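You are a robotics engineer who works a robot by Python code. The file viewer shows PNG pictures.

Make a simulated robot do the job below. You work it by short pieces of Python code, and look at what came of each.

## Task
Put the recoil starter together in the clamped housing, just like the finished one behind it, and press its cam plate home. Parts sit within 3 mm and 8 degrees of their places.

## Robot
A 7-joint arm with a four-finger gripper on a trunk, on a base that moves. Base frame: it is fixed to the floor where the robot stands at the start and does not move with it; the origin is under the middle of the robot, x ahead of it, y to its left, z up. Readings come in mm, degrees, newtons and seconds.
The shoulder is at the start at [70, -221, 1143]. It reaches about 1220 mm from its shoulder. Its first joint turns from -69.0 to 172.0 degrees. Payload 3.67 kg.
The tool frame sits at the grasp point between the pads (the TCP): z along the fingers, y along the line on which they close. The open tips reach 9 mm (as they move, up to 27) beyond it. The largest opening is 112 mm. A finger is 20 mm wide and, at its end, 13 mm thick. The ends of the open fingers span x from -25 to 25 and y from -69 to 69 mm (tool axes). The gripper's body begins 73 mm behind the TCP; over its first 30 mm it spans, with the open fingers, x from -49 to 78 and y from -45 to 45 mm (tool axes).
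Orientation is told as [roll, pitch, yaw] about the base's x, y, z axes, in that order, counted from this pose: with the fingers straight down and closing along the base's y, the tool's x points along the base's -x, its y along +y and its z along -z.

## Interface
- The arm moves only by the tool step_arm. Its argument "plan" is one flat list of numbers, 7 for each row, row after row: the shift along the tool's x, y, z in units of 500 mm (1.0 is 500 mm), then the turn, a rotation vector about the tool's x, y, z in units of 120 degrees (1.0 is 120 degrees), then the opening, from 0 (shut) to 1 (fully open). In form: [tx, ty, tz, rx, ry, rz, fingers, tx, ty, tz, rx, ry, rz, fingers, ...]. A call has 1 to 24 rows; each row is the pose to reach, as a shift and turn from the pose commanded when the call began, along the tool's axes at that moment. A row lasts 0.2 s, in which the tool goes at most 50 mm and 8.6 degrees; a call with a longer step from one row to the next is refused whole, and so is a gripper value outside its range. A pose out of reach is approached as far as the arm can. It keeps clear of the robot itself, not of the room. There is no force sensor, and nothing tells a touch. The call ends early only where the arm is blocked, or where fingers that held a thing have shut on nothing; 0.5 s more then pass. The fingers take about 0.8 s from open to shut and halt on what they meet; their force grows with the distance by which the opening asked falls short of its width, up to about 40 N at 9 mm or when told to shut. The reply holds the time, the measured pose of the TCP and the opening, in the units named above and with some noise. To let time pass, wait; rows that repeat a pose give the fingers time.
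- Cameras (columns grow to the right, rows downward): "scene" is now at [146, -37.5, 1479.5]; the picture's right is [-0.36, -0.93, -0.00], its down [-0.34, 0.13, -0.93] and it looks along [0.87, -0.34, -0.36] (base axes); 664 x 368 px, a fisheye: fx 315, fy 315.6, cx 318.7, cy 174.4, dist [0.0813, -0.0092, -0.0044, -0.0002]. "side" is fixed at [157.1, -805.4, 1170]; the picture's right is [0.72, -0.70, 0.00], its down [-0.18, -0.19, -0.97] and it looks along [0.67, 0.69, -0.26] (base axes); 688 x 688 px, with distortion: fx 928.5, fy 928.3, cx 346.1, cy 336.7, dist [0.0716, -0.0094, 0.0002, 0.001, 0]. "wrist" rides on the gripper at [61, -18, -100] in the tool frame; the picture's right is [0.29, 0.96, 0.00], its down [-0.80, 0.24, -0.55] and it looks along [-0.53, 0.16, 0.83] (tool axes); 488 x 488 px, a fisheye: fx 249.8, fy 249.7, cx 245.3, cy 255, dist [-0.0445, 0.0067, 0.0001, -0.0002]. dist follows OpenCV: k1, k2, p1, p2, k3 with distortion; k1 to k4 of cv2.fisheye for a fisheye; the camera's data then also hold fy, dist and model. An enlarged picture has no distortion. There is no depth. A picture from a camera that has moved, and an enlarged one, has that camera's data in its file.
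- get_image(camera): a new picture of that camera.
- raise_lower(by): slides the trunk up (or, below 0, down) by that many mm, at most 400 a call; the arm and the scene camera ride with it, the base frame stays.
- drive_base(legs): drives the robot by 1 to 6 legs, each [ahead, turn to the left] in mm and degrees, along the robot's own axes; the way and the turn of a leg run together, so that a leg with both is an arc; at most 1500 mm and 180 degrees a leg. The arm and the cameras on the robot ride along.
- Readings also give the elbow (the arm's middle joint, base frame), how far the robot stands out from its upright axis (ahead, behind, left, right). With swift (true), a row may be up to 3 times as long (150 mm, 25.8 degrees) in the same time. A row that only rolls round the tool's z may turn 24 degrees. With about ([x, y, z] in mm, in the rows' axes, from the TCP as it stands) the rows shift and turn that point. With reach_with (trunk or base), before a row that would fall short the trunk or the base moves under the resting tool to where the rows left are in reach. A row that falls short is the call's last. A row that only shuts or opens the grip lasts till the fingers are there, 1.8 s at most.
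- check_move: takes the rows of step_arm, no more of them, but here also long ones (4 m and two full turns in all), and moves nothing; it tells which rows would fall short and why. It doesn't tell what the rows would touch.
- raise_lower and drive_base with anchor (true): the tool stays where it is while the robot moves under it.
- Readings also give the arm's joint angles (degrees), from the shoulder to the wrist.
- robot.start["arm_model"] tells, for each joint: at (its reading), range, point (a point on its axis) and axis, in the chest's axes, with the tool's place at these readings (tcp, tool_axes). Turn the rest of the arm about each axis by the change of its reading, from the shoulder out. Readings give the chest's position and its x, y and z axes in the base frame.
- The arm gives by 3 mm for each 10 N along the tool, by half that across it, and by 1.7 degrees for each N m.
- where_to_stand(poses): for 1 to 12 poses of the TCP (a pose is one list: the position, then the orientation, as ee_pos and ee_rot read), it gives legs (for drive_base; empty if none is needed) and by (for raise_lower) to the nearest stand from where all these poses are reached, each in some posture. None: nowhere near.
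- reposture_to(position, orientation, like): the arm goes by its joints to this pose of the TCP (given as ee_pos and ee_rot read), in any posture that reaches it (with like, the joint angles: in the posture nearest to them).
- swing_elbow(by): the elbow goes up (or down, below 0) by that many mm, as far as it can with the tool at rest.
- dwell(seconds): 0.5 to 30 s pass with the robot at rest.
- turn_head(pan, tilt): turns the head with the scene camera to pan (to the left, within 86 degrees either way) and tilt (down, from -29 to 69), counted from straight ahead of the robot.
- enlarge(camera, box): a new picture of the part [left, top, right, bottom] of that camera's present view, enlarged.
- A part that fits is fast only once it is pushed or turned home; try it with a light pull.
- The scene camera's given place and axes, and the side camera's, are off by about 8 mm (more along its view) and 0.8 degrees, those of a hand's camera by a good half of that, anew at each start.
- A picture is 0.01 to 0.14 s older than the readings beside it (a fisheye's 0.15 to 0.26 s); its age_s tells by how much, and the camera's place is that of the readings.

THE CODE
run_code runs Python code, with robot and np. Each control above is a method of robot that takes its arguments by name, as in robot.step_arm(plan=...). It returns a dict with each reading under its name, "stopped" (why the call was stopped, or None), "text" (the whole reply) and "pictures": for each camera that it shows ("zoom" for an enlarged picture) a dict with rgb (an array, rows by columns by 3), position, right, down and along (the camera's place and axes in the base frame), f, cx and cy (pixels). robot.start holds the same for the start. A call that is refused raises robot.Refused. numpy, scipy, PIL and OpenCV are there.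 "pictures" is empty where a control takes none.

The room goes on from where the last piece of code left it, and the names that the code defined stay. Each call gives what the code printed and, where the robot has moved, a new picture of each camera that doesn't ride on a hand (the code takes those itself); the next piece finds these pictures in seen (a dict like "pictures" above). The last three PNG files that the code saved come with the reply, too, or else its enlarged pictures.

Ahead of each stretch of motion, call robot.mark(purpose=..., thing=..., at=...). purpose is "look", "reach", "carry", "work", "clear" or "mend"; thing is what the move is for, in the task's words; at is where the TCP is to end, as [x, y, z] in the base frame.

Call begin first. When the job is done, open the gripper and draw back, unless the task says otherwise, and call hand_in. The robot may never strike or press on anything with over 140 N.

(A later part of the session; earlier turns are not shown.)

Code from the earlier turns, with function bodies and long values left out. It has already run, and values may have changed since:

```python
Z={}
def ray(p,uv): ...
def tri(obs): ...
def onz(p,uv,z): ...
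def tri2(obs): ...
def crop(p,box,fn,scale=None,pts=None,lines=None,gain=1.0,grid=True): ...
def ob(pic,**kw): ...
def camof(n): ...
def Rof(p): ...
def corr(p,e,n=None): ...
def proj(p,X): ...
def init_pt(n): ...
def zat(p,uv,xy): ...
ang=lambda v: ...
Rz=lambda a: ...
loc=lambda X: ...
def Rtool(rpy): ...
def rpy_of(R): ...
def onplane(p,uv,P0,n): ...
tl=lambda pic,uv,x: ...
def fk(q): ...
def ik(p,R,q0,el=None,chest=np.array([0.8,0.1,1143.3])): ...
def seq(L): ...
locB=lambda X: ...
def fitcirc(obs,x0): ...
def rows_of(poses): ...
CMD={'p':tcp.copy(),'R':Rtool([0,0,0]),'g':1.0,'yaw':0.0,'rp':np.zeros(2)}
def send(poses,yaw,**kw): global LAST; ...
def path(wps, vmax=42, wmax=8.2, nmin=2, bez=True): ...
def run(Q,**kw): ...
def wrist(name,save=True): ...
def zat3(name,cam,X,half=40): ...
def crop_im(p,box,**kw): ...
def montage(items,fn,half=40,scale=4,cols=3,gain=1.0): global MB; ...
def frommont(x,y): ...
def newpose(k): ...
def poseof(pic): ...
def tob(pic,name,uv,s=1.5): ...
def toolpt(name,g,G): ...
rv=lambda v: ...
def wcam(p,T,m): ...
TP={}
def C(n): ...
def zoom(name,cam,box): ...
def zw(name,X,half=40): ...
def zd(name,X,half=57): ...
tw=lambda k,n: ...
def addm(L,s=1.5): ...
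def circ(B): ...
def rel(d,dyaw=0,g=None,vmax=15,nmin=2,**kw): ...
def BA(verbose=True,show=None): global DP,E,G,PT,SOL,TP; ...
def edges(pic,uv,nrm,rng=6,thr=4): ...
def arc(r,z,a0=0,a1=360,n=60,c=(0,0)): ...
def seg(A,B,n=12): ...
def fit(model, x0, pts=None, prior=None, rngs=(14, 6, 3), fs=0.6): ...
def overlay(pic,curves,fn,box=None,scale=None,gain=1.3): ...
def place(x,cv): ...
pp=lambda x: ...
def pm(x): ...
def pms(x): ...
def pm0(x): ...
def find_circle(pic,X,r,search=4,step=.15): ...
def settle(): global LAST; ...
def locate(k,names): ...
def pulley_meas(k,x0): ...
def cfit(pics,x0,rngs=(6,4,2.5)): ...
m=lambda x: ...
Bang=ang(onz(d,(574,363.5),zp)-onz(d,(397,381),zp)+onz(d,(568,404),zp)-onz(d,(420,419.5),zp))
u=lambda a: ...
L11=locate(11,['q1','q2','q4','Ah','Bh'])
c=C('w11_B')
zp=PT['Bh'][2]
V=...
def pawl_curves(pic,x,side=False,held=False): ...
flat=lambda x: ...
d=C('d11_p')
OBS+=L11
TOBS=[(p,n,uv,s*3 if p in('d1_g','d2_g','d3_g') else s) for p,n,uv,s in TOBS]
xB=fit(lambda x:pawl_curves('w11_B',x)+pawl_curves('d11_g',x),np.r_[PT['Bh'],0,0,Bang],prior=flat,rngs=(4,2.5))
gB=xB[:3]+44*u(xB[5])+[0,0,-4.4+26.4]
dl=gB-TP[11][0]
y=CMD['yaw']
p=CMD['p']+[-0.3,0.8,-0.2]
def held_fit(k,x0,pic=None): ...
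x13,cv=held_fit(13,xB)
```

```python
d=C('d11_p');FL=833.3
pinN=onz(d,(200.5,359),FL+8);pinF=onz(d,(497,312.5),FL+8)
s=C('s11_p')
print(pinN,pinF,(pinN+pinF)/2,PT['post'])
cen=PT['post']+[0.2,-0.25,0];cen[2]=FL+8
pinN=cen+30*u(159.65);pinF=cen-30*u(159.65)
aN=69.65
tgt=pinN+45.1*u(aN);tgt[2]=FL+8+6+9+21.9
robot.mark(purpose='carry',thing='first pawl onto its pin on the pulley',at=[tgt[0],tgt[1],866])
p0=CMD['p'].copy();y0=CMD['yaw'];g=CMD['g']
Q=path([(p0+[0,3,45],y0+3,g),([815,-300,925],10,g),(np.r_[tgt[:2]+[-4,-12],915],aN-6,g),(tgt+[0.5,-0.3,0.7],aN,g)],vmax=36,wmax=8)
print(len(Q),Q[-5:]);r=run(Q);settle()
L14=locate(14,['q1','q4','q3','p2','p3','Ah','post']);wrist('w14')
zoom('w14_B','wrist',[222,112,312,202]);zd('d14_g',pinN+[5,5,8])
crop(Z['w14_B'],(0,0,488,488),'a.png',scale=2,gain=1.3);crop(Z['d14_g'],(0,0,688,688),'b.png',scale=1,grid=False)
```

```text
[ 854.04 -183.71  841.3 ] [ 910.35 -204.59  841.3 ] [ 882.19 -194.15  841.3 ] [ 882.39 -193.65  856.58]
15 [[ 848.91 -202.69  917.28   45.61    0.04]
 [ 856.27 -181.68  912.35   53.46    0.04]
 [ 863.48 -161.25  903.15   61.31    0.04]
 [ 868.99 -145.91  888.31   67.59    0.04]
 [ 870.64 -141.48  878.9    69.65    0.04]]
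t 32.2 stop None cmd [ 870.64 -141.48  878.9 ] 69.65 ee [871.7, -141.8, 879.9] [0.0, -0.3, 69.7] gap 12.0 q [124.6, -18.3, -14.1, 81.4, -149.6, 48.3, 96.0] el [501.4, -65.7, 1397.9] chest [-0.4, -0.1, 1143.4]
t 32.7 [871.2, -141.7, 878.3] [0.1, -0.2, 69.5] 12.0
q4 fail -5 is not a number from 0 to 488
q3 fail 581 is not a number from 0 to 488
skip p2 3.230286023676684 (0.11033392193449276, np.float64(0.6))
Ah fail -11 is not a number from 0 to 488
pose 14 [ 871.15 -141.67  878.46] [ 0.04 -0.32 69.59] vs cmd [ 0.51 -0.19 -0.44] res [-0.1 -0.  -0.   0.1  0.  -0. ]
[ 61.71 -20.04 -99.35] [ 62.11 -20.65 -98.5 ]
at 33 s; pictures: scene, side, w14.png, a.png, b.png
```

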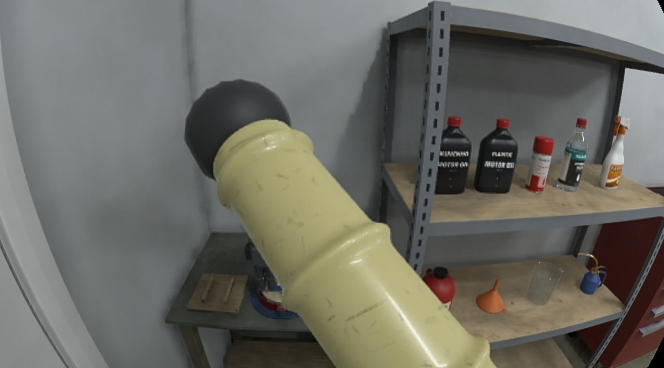

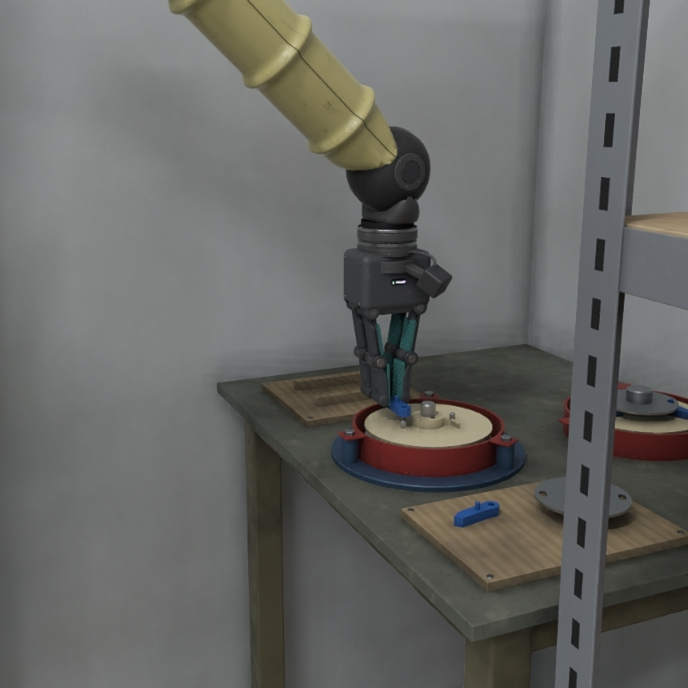

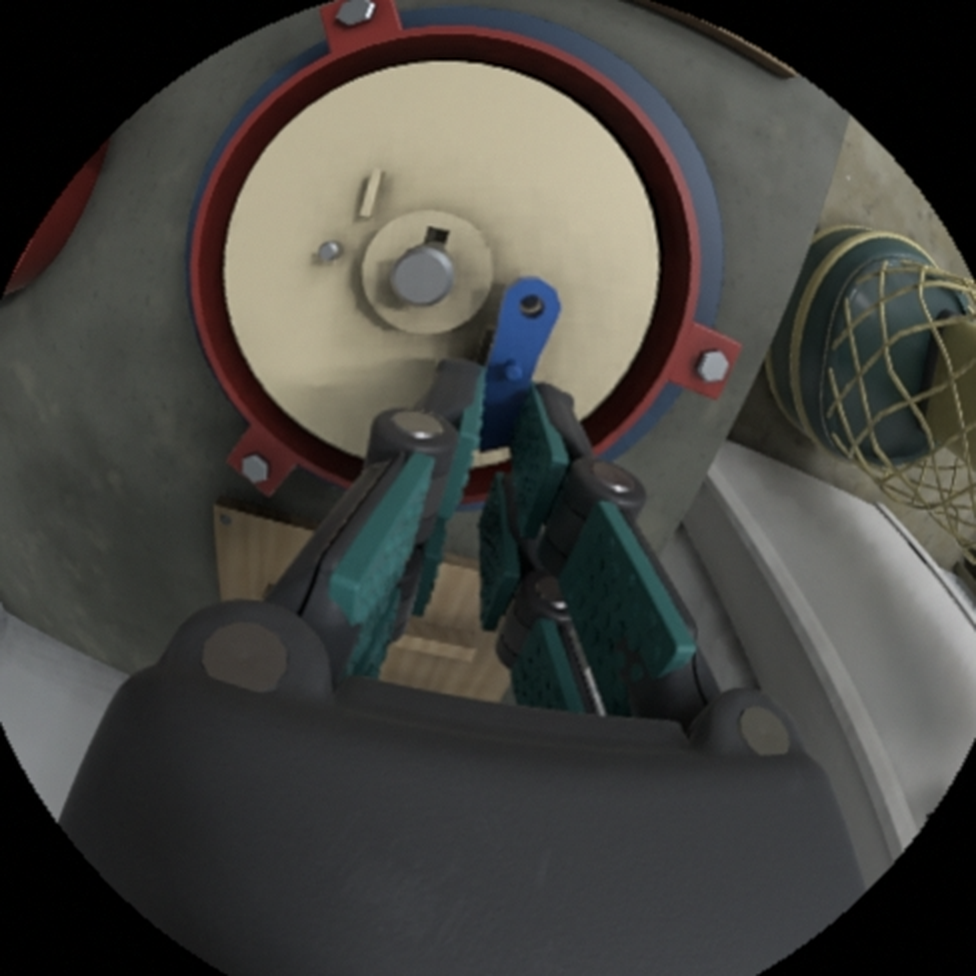

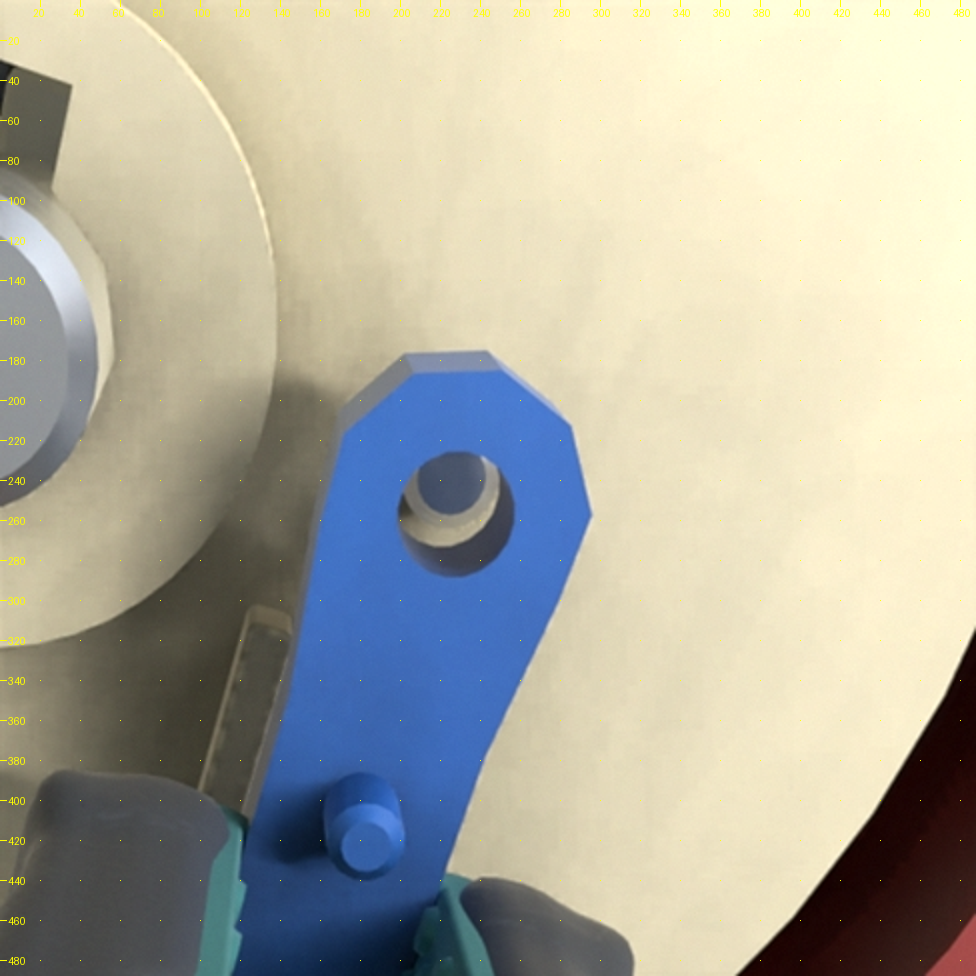

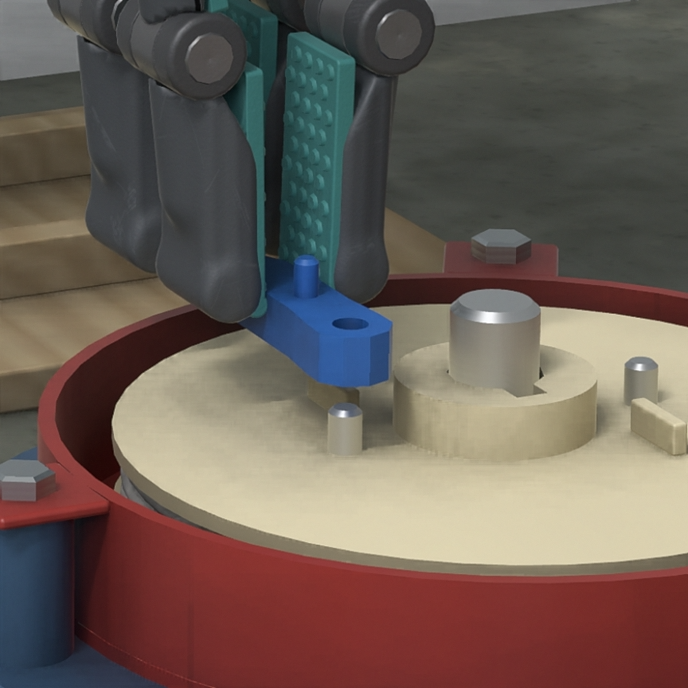

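```python
def pawl_vs_pin(k,pin,other,a0):
    pic='w%d_B'%k;c=C(pic)
    x0=np.r_[TP[k][0]+TP[k][1]@HIN,0,0,a0]
    def m(x):
        L=[arc(3.2,0,0,354,40),arc(1.35,7.4,0,350,24,(16.9,0)),seg((13,6,0),(22,6,0),10)]
        return [(pic,*place(x,cv)) for cv in L]
    x=fit(m,x0,prior=lambda x:np.r_[x[3:5]*20,(x[2]-x0[2])*30],rngs=(10,4,2.5))
    f=find_circle(pic,pin,2.0,search=2.5);zw('w%d_o'%k,other,30);f2=find_circle('w%d_o'%k,other,2.0,search=2.5)
    print('pin',f[1:],'other',f2[1:],'axis',ang(f[1][:2]-f2[1][:2])-90,np.linalg.norm(f[1][:2]-f2[1][:2]))
    print('hole-pin',x[:2]-f[1][:2],'height of bottom over pin top',x[2]-9-pin[2])
    return x,f[1][:2],f2[1][:2]
HIN=np.array([45.1,0,22.0])
x14,pn,po=pawl_vs_pin(14,pinN,pinF,aN)
d=C('d14_g');print('side hole',zat(d,(350,323.5),x14)-x14[:3],'peg',zat(d,(306,259),place(x14,[16.9,0,7.4]))-place(x14,[16.9,0,7.4]),'pin',zat(d,(345,406.5),pn)-np.r_[pn,pinN[2]])
print('rib',[Rz(-aN)@(onz(C('w14_B'),uv,FL+6)-np.r_[pn,0]) for uv in [(123,308),(145,314),(99,395)]])
```

```text
fit [ 855.47 -183.87  856.21    0.      0.01   69.6 ] n 74 med 0.26
pin (array([ 854.58, -183.04,    1.93]), 0.09013101544950497, np.float64(1.0)) other (array([ 910.76, -204.1 ,    2.1 ]), 0.006416155239032939, np.float64(1.0)) axis 69.45291097195377 59.9936020165295
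hole-pin [ 0.88 -0.83] height of bottom over pin top 5.9124360603677815
side hole [-0.29  0.33  0.18] peg [-0.32  0.35 -0.42] pin [ 0.09 -0.1  -0.24]
rib [array([ 11.58,  -9.74, 839.3 ]), array([ 11.49,  -6.81, 839.3 ]), array([ 23.23,  -9.72, 839.3 ])]
at 33 s; pictures: 220_zoom.png
```

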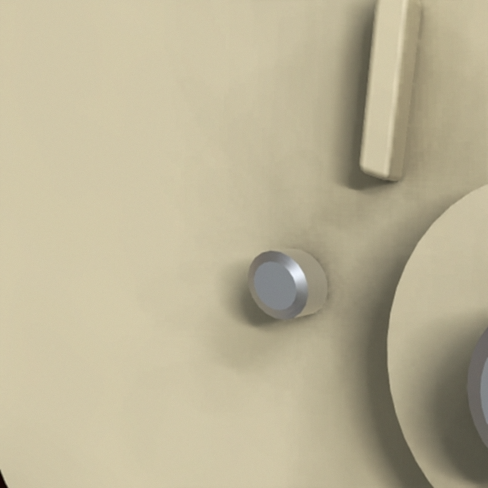

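```python
def pin_in_hole(k,pin):
    # the pin's flat top, fitted on the part of its edge that the hole leaves in view
    pic='w%d_B'%k;c=C(pic);f=find_circle(pic,pin,2.1,search=2.5);hc=TP[k][0]+TP[k][1]@HIN
    A,T=arc(2.1,pin[2],0,354,60,f[1][:2])
    keep=np.array([np.linalg.norm(onz(c,q,hc[2])[:2]-hc[:2])<2.8 and np.linalg.norm(onz(c,q,hc[2]-9)[:2]-hc[:2])<2.9 for q in proj(c,A)])
    return fit(lambda x:[(pic,arc(2.1,pin[2],0,354,60,x)[0][keep],T[keep])],f[1][:2],rngs=(4,3,2.5))
print(x14[:2]-pin_in_hole(14,pinN))
p=CMD['p']+[-0.65,0.6,0];y=CMD['yaw']
r=run(np.array([np.r_[p+[0,0,dz],y,g] for dz in (-2.2,-4.5)]));settle()
L15=locate(15,['p3','post']);zoom('w15_B','wrist',[222,112,312,202]);zd('d15_g',pinN+[5,5,8])
x15,pn,po=pawl_vs_pin(15,pinN,pinF,aN);off=x15[:2]-pin_in_hole(15,pinN);print('off',off)
crop(Z['w15_B'],(100,120,350,460),'a.png',scale=2,gain=1.3);crop(Z['d15_g'],(200,220,500,480),'b.png',scale=3)
```

```text
fit [ 854.6  -183.28] n 33 med 0.01
[ 0.86 -0.59]
t 33.3 stop None cmd [ 869.99 -140.88  874.4 ] 69.65 ee [869.7, -141.9, 874.0] [0.1, -0.2, 69.5] gap 12.0 q [124.4, -18.3, -14.1, 81.7, -149.4, 47.9, 95.8] el [500.9, -65.6, 1394.9] chest [-0.3, -0.3, 1143.3]
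t 33.8 [869.7, -141.7, 874.1] [0.1, -0.2, 69.5] 12.0
pose 15 [ 869.25 -141.13  874.25] [ 0.11 -0.25 69.55] vs cmd [-0.74 -0.25 -0.15] res [0.  0.1 0.  0. ]
fit [ 853.5  -183.34  852.06    0.      0.01   69.56] n 74 med 0.23
pin (array([ 854.45, -183.19,    2.01]), 0.030353724100484092, np.float64(0.7166666666666667)) other (array([ 910.78, -204.15,    2.1 ]), 0.004099963705417986, np.float64(1.0)) axis 69.58617874534528 60.101122144024295
hole-pin [-0.95 -0.15] height of bottom over pin top 1.7611443366497497
fit [ 853.83 -182.69] n 23 med 0.81
off [-0.33 -0.65]
at 34 s; pictures: scene, side, a.png, b.png
```

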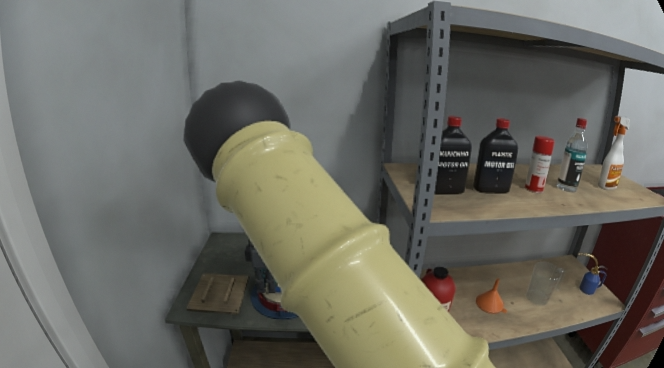

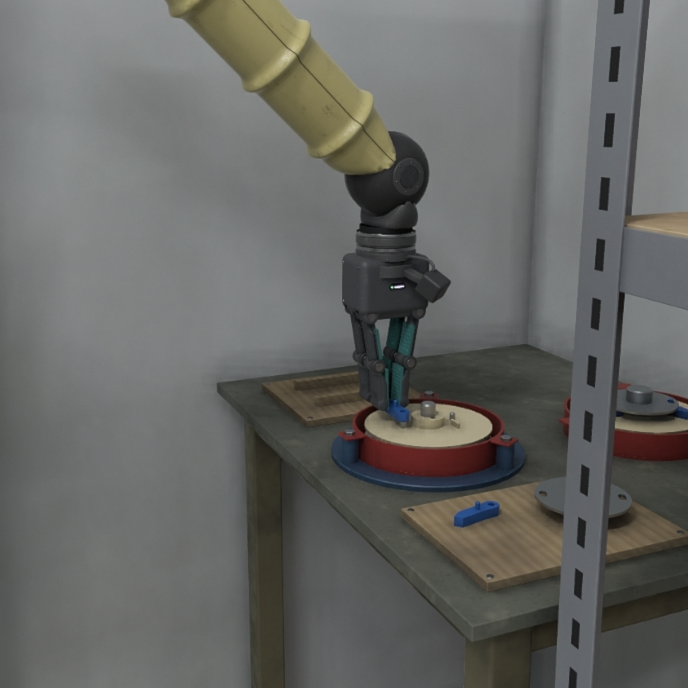

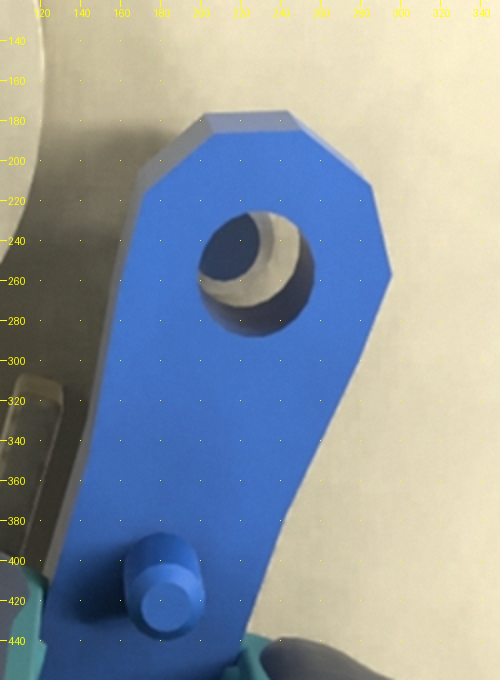

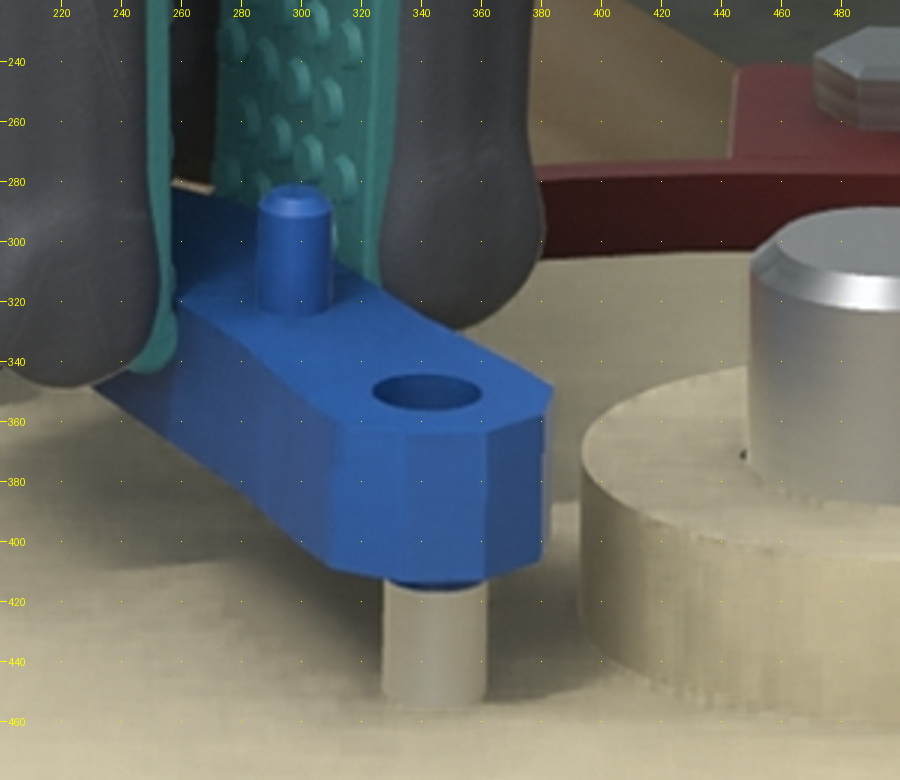

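```python
print(x15[:2]-onz(C('w15_B'),(211.5,242),pinN[2])[:2])
p=CMD['p']+[0.9,0.0,0]
r=run(np.array([np.r_[p+[0,0,dz],y,g] for dz in (-0.6,-1.5)]));settle()
L16=locate(16,['p3','post']);zoom('w16_B','wrist',[222,112,312,202])
x16,pn,po=pawl_vs_pin(16,pinN,pinF,aN);print('off',x16[:2]-[854.6,-183.28])
crop(Z['w16_B'],(100,120,350,460),'a.png',scale=2,gain=1.3)
```

```text
[-1.07 -0.16]
t 34.4 stop None cmd [ 870.89 -140.88  872.9 ] 69.65 ee [871.1, -140.3, 872.4] [0.1, -0.1, 69.5] gap 12.0 q [124.1, -18.4, -14.2, 81.3, -149.4, 48.0, 95.9] el [500.5, -66.5, 1392.2] chest [-0.2, -0.2, 1143.3]
t 34.9 [870.9, -140.5, 872.6] [0.1, -0.2, 69.5] 12.0
pose 16 [ 870.87 -140.73  872.84] [ 0.08 -0.25 69.57] vs cmd [-0.03  0.16 -0.06] res [ 0.   0.1 -0.  -0. ]
fit [ 855.13 -182.93  850.64    0.      0.     69.55] n 74 med 0.24
pin (array([ 854.55, -183.13,    1.97]), 0.07911150910189946, np.float64(1.0)) other (array([ 910.79, -204.16,    2.1 ]), 0.004781090797111309, np.float64(1.0)) axis 69.49580897325555 60.0443288633814
hole-pin [0.58 0.2 ] height of bottom over pin top 0.34218903091448283
off [0.53 0.35]
at 35 s; pictures: scene, side, a.png
```

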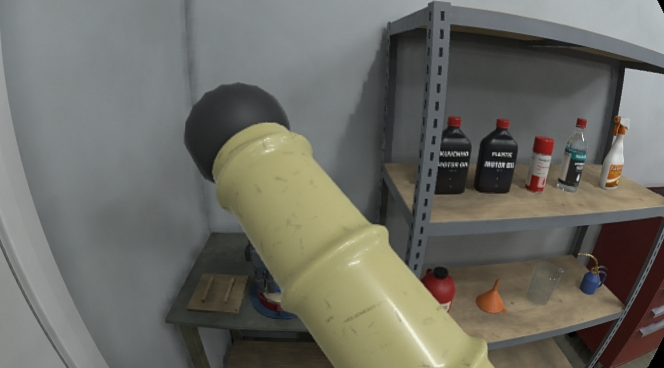

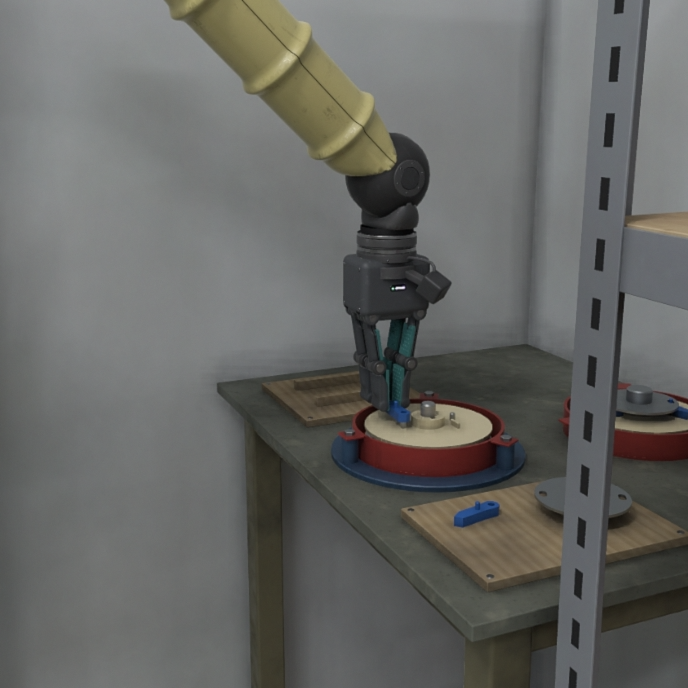

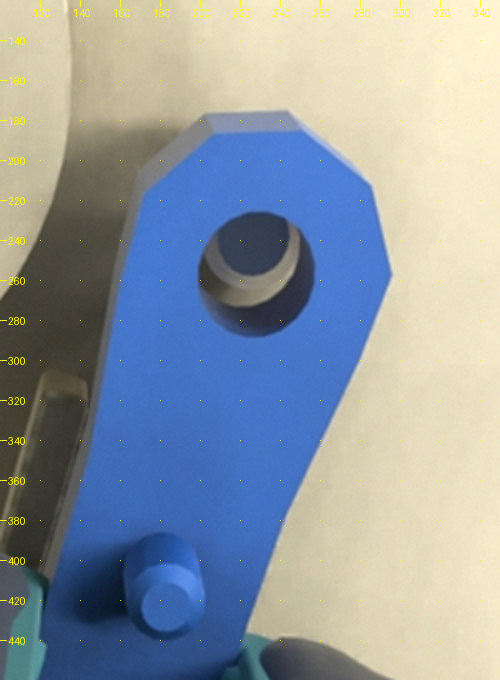

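```python
p=CMD['p']+[-0.2,-0.2,0]
r=run(np.array([np.r_[p+[0,0,dz],y,g] for dz in (-1.2,-2.8,-4.8,-6.5)]));settle()
L17=locate(17,['p3','post']);zoom('w17_B','wrist',[222,112,312,202]);zd('d17_g',pinN+[5,5,8])
x17,pn,po=pawl_vs_pin(17,pinN,pinF,aN);print('off',x17[:2]-[854.6,-183.28])
crop(Z['w17_B'],(0,120,350,488),'a.png',scale=2,gain=1.3);crop(Z['d17_g'],(200,220,500,480),'b.png',scale=3)
```

```text
t 36.2 stop None cmd [ 870.69 -141.08  866.4 ] 69.65 ee [870.1, -141.6, 866.1] [0.1, -0.2, 69.5] gap 12.0 q [123.7, -18.4, -14.3, 81.5, -149.1, 47.5, 95.6] el [500.9, -67.8, 1390.9] chest [-0.4, -0.3, 1143.3]
t 36.7 [870.2, -141.7, 866.1] [0.1, -0.2, 69.5] 12.0
pose 17 [ 869.68 -141.38  866.1 ] [ 0.12 -0.22 69.55] vs cmd [-1.01 -0.3  -0.3 ] res [ 0.  0.  0. -0.]
fit [ 853.91 -183.59  843.93    0.      0.01   69.53] n 74 med 0.24
pin (array([ 854.12, -183.48,    2.12]), 0.0010255871299409414, np.float64(1.0)) other (array([ 910.51, -204.13,    2.1 ]), 0.007579409565928952, np.float64(1.0)) axis 69.89086093602816 60.056565557206355
hole-pin [-0.21 -0.11] height of bottom over pin top -6.370777333792148
off [-0.69 -0.31]
at 37 s; pictures: scene, side, a.png, b.png
```

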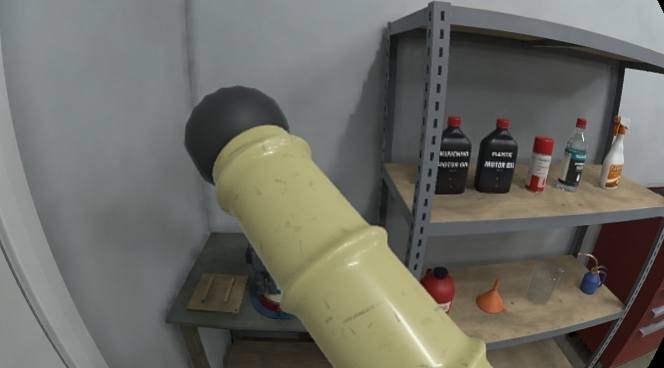

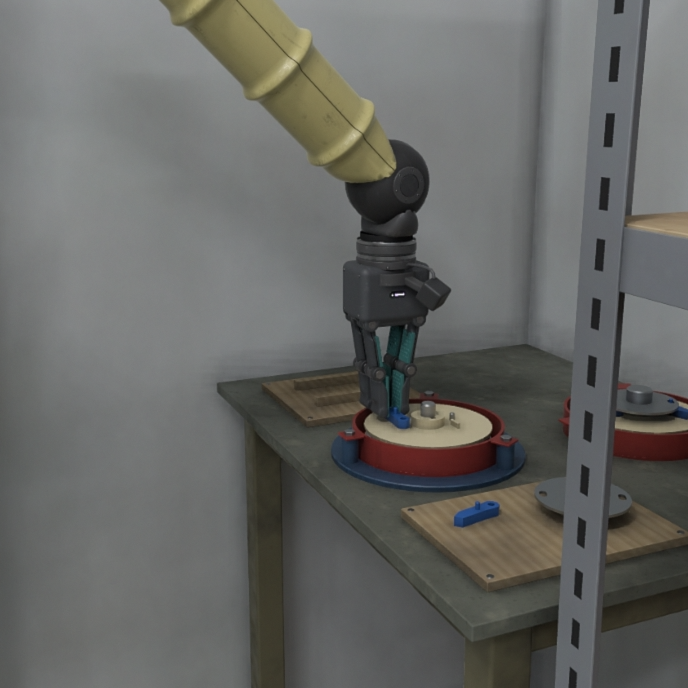

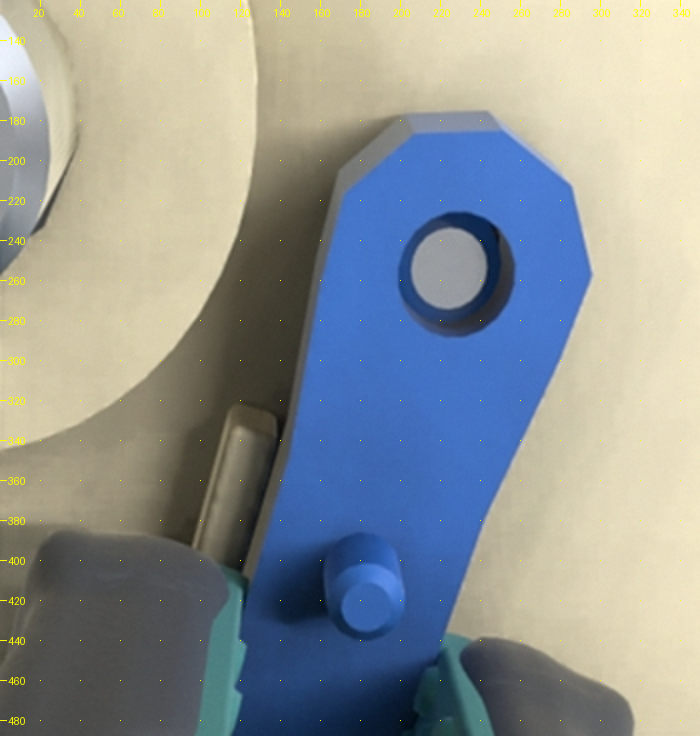

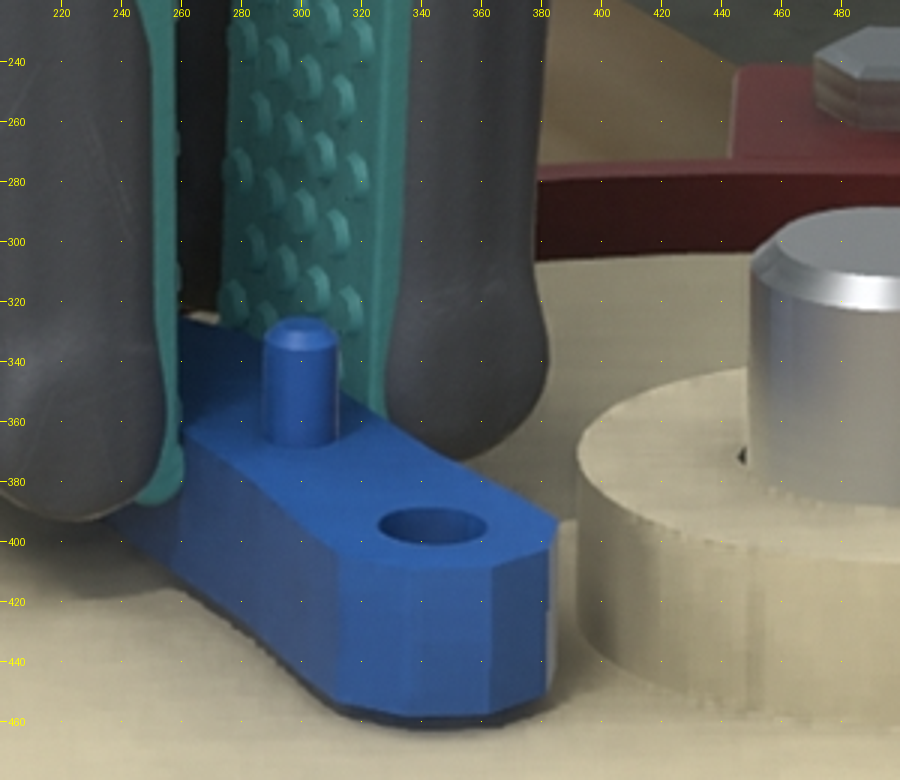

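```python
robot.mark(purpose='clear',thing='first pawl',at=list(CMD['p']+[0,0,26]))
p=CMD['p'].copy();y=CMD['yaw']
r=run(np.array([np.r_[p,y,17/112]]+[np.r_[p+[0,0,dz],y,17/112] for dz in (3,13,26)]))
zd('d18_p',PT['post']+[0,0,-18])
xA=fit(lambda x:pawl_curves('w11_A',x)+pawl_curves('d_parts',x),np.r_[PT['Ah'],0,0,171.3],prior=flat,rngs=(4,2.5))
gA=xA[:3]+44.8*u(xA[5])+[0,0,22]
robot.mark(purpose='reach',thing='second pawl',at=list(gA))
Q=path([([850,-175,920],88,22/112),(np.r_[gA[:2]+[8,12],905],xA[5]-8,24/112),(gA+[0.3,-0.3,18],xA[5],24/112)],vmax=38)
print(len(Q));r=run(Q);settle()
L19=locate(19,['q1','q2','q4','q3','Ah']);zw('w19_A',xA[:3]+18*u(171),50)
print('hole in tool',TP[19][1].T@(xA[:3]-TP[19][0]))
zd('d19_p',PT['post']+[0,0,-18]);zoom('s19_p','scene',[250,255,320,325])
```

```text
t 38.2 stop None cmd [ 870.69 -141.08  892.4 ] 69.65 ee [872.1, -140.3, 892.1] [0.1, -0.1, 69.5] gap 17.4 q [125.7, -18.4, -14.2, 81.7, -149.7, 49.2, 96.1] el [491.6, -65.8, 1403.9] chest [-0.2, -0.2, 1143.1]
fit [ 793.04 -344.62  818.16    0.     -0.    171.47] n 214 med 0.2
15
t 41.6 stop None cmd [ 749.04 -338.28  858.16] 171.47 ee [748.4, -336.3, 858.6] [0.0, -0.1, 171.5] gap 22.9 q [129.7, -8.0, -20.6, 101.3, -144.2, 36.9, -29.2] el [488.8, -161.1, 1447.8] chest [-0.4, -0.7, 1143.3]
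t 42.1 [748.3, -338.3, 859.2] [-0.1, -0.1, 171.4] 22.9
skip q2 3.478725516872209 (0.09080410984318643, np.float64(0.35))
q4 fail too many indices for array: array is 1-dimensional, but 2 were indexed
pose 19 [ 748.36 -338.53  859.25] [ -0.06  -0.15 171.47] vs cmd [-0.68 -0.25  1.09] res [ 0.2  0.3  0.2  0.4 -0.2 -0.4]
hole in tool [45.19 -0.56 40.97]
at 42 s; pictures: scene, side, 257_zoom.png, 258_zoom.png, 259_zoom.png
```

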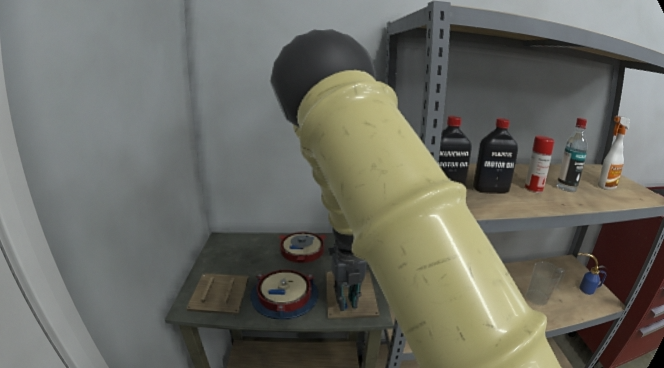

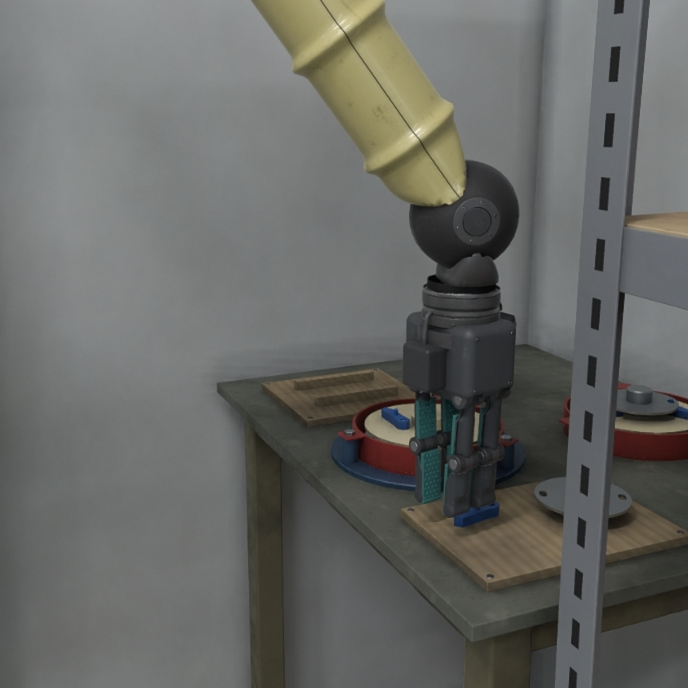

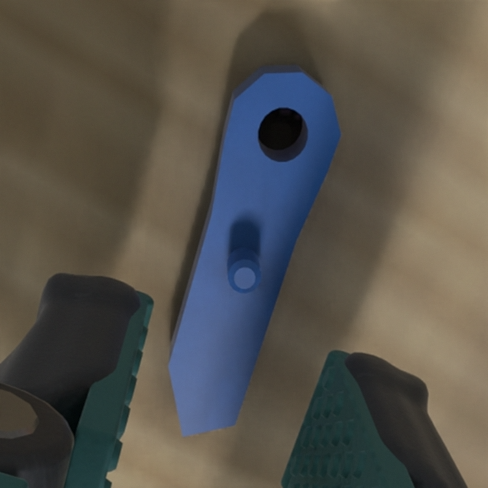

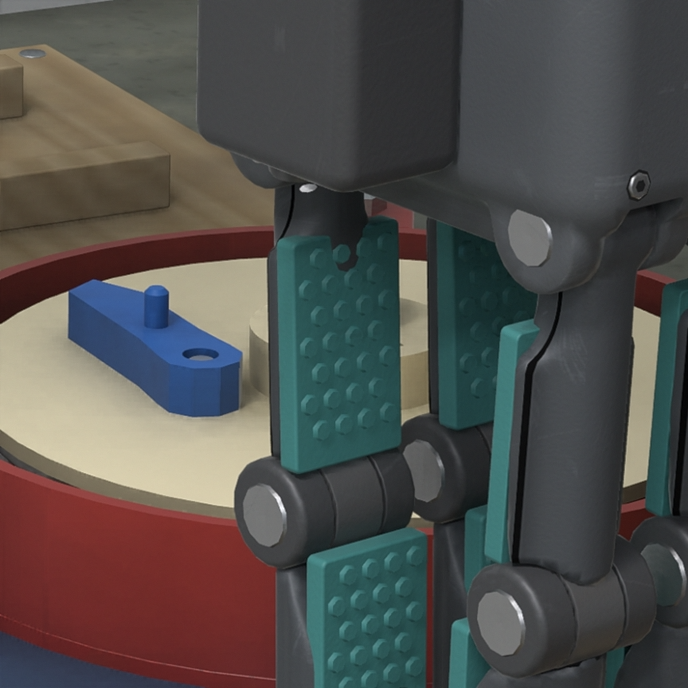

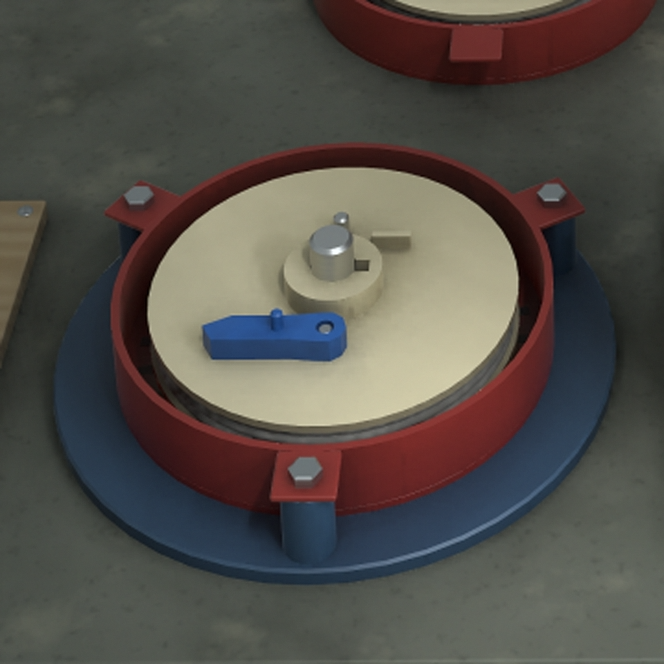

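```python
dl=gA-TP[19][0]+[0.2,0,0.5];p=CMD['p'].copy();y=CMD['yaw']
r=run(np.array([np.r_[p+dl*[min(1,2*f),min(1,2*f),f],y,19/112] for f in (.2,.55,.85,1)]));settle()
L20=locate(20,['q1','q3','Ah']);h=TP[20][1].T@(xA[:3]-TP[20][0]);print('hole in tool',h)
dl=gA-TP[20][0]
if np.abs(dl).max()<2:
    p=CMD['p']+dl*[.6,.6,.8]
    r=run(np.array([np.r_[p,y,15/112],np.r_[p,y,5/112]]))
    L21=locate(21,['q1','q3','Ah']);zoom('w21_B','wrist',[222,112,312,202]);zd('d21_g',PT['Ah']+[-25,0,10])
    x21,cv=held_fit(21,xA)
```

```text
t 43.3 stop None cmd [ 749.61 -337.72  839.58] 171.47 ee [750.4, -337.6, 839.4] [0.0, -0.1, 171.5] gap 19.2 q [128.0, -7.4, -20.2, 100.9, -143.4, 35.6, -29.8] el [500.8, -164.2, 1435.1] chest [-0.4, -0.4, 1143.2]
t 43.8 [750.4, -337.6, 839.5] [0.0, -0.1, 171.6] 19.2
pose 20 [ 748.96 -337.47  839.25] [ -0.08  -0.17 171.44] vs cmd [-0.65  0.25 -0.33] res [-0.1 -0.2 -0.1 -0.1  0.1  0.2]
hole in tool [44.72  0.53 20.95]
t 44.5 stop None cmd [ 749.48 -338.03  840.31] 171.47 ee [749.2, -338.1, 840.5] [0.0, -0.1, 171.6] gap 12.0 q [128.1, -7.4, -20.2, 100.8, -143.4, 35.7, -29.8] el [497.5, -167.7, 1434.6] chest [-0.3, -0.4, 1143.2]
pose 21 [ 749.16 -337.83  839.84] [ -0.15  -0.14 171.42] vs cmd [-0.32  0.2  -0.47] res [-0.3 -0.5 -0.3 -0.4  0.3  0.5]
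fit [ 793.39 -344.38  819.25   -0.46    2.15  171.06] n 99 med 0.22
hole in tool [44.76 -0.07 20.48]
at 45 s; pictures: scene, side, 271_zoom.png, 272_zoom.png, 273_zoom.png
```

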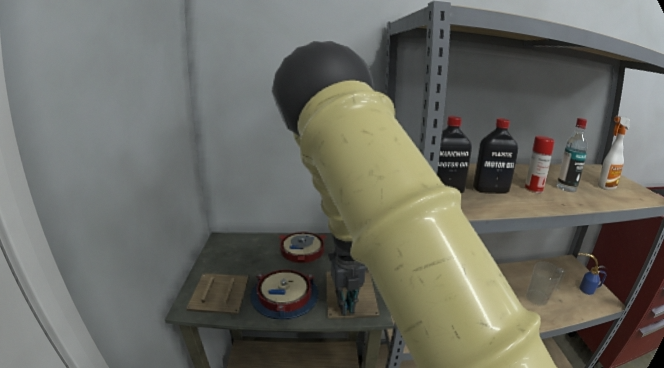

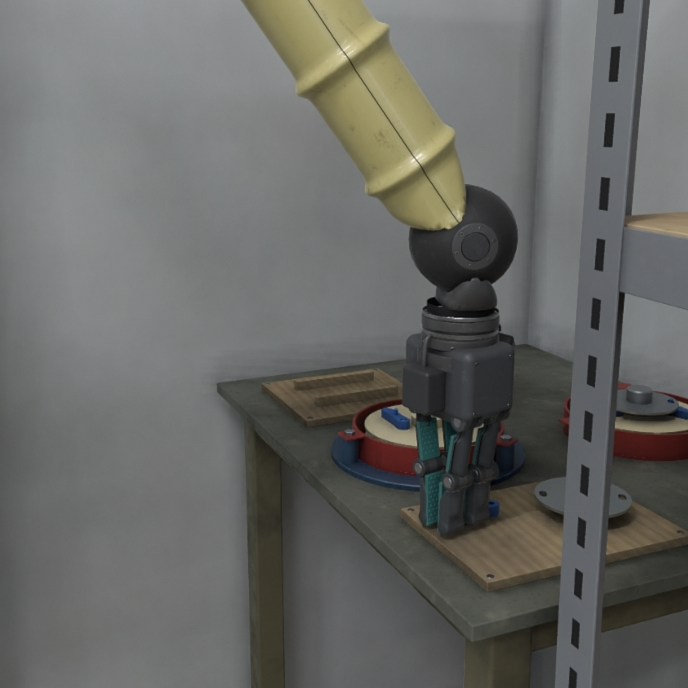

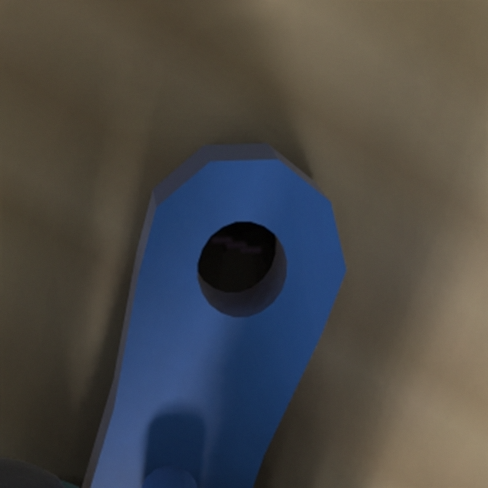

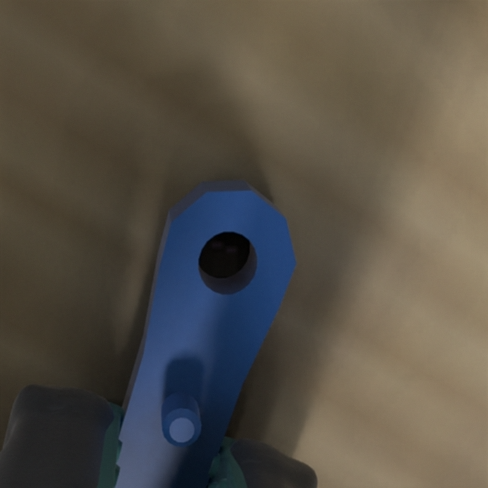

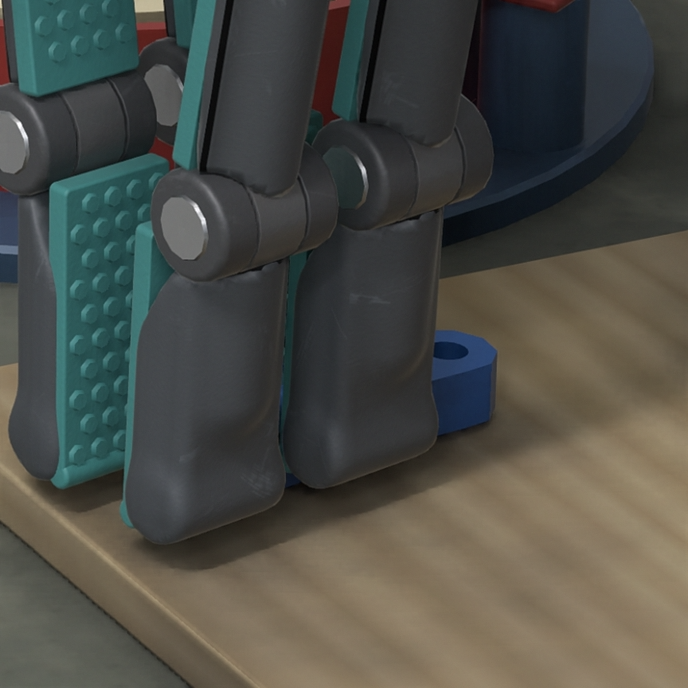

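```python
HIN=np.array([44.7,0,21.6]);aF=249.8
pinF=np.array([910.55,-204.15,FL+8]);pinN=np.array([854.2,-183.45,FL+8])
tgt=pinF+44.7*u(aF);tgt[2]=FL+8+4.5+9+21.6
robot.mark(purpose='carry',thing='second pawl onto its pin on the pulley',at=[tgt[0],tgt[1],866])
p0=CMD['p'].copy();y0=CMD['yaw'];g=CMD['g']
Q=path([(p0+[3,2,48],y0+4,g),([830,-290,918],215,g),(np.r_[tgt[:2]+[-5,-4],908],aF-4,g),(tgt+[0.6,0,3],aF,g)],vmax=30,wmax=8)
Q=np.vstack([Q,np.r_[tgt+[0.6,0,0.4],aF,g]])
print(len(Q));r=run(Q);settle()
L22=locate(22,['q1','q4','p2','p3','p1','post']);wrist('w22')
zoom('w22_B','wrist',[222,112,312,202]);zd('d22_g',pinF+[-5,-5,8])
x22,pn,po=pawl_vs_pin(22,pinF,pinN,aF);off=x22[:2]-pin_in_hole(22,pinF);print('off',off)
crop(Z['w22_B'],(0,120,350,488),'a.png',scale=2,gain=1.3);crop(Z['d22_g'],(0,0,688,688),'b.png',scale=1)
```

```text
13
t 47.7 stop None cmd [ 895.72 -246.1   876.8 ] 249.8 ee [896.6, -246.1, 877.5] [0.3, 0.1, -110.1] gap 12.0 q [121.6, -11.8, -19.2, 77.4, -150.1, 50.1, -90.5] el [523.7, -128.1, 1381.0] chest [0.0, -0.3, 1142.2]
t 48.2 [896.6, -246.1, 877.5] [0.3, 0.1, -110.1] 12.0
skip q4 3.076421304284684 (0.10307887884125, np.float64(0.6833333333333333))
p2 fail -2 is not a number from 0 to 488
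p1 fail 581 is not a number from 0 to 488
pose 22 [ 895.85 -245.61  876.82] [   0.17    0.15 -110.2 ] vs cmd [0.13 0.49 0.02] res [-0.2 -0.3 -0.4 -0.2  0.1  0.1]
[ 61.85 -18.33 -98.89] [ 61.95 -18.12 -99.6 ]
fit [ 911.43 -203.77  855.34   -0.     -0.01  249.72] n 73 med 0.46
pin (array([ 911.27, -205.04,    1.91]), 0.10494902120472605, np.float64(0.9666666666666667)) other (array([ 854.57, -183.57,    2.12]), 0.0034834479709986432, np.float64(1.0)) axis -110.74751639212789 60.62822547819144
hole-pin [0.16 1.28] height of bottom over pin top 5.037997354373601
fit [ 911.2  -204.86] n 35 med 1.26
off [0.23 1.09]
at 48 s; pictures: scene, side, w22.png, a.png, b.png
```

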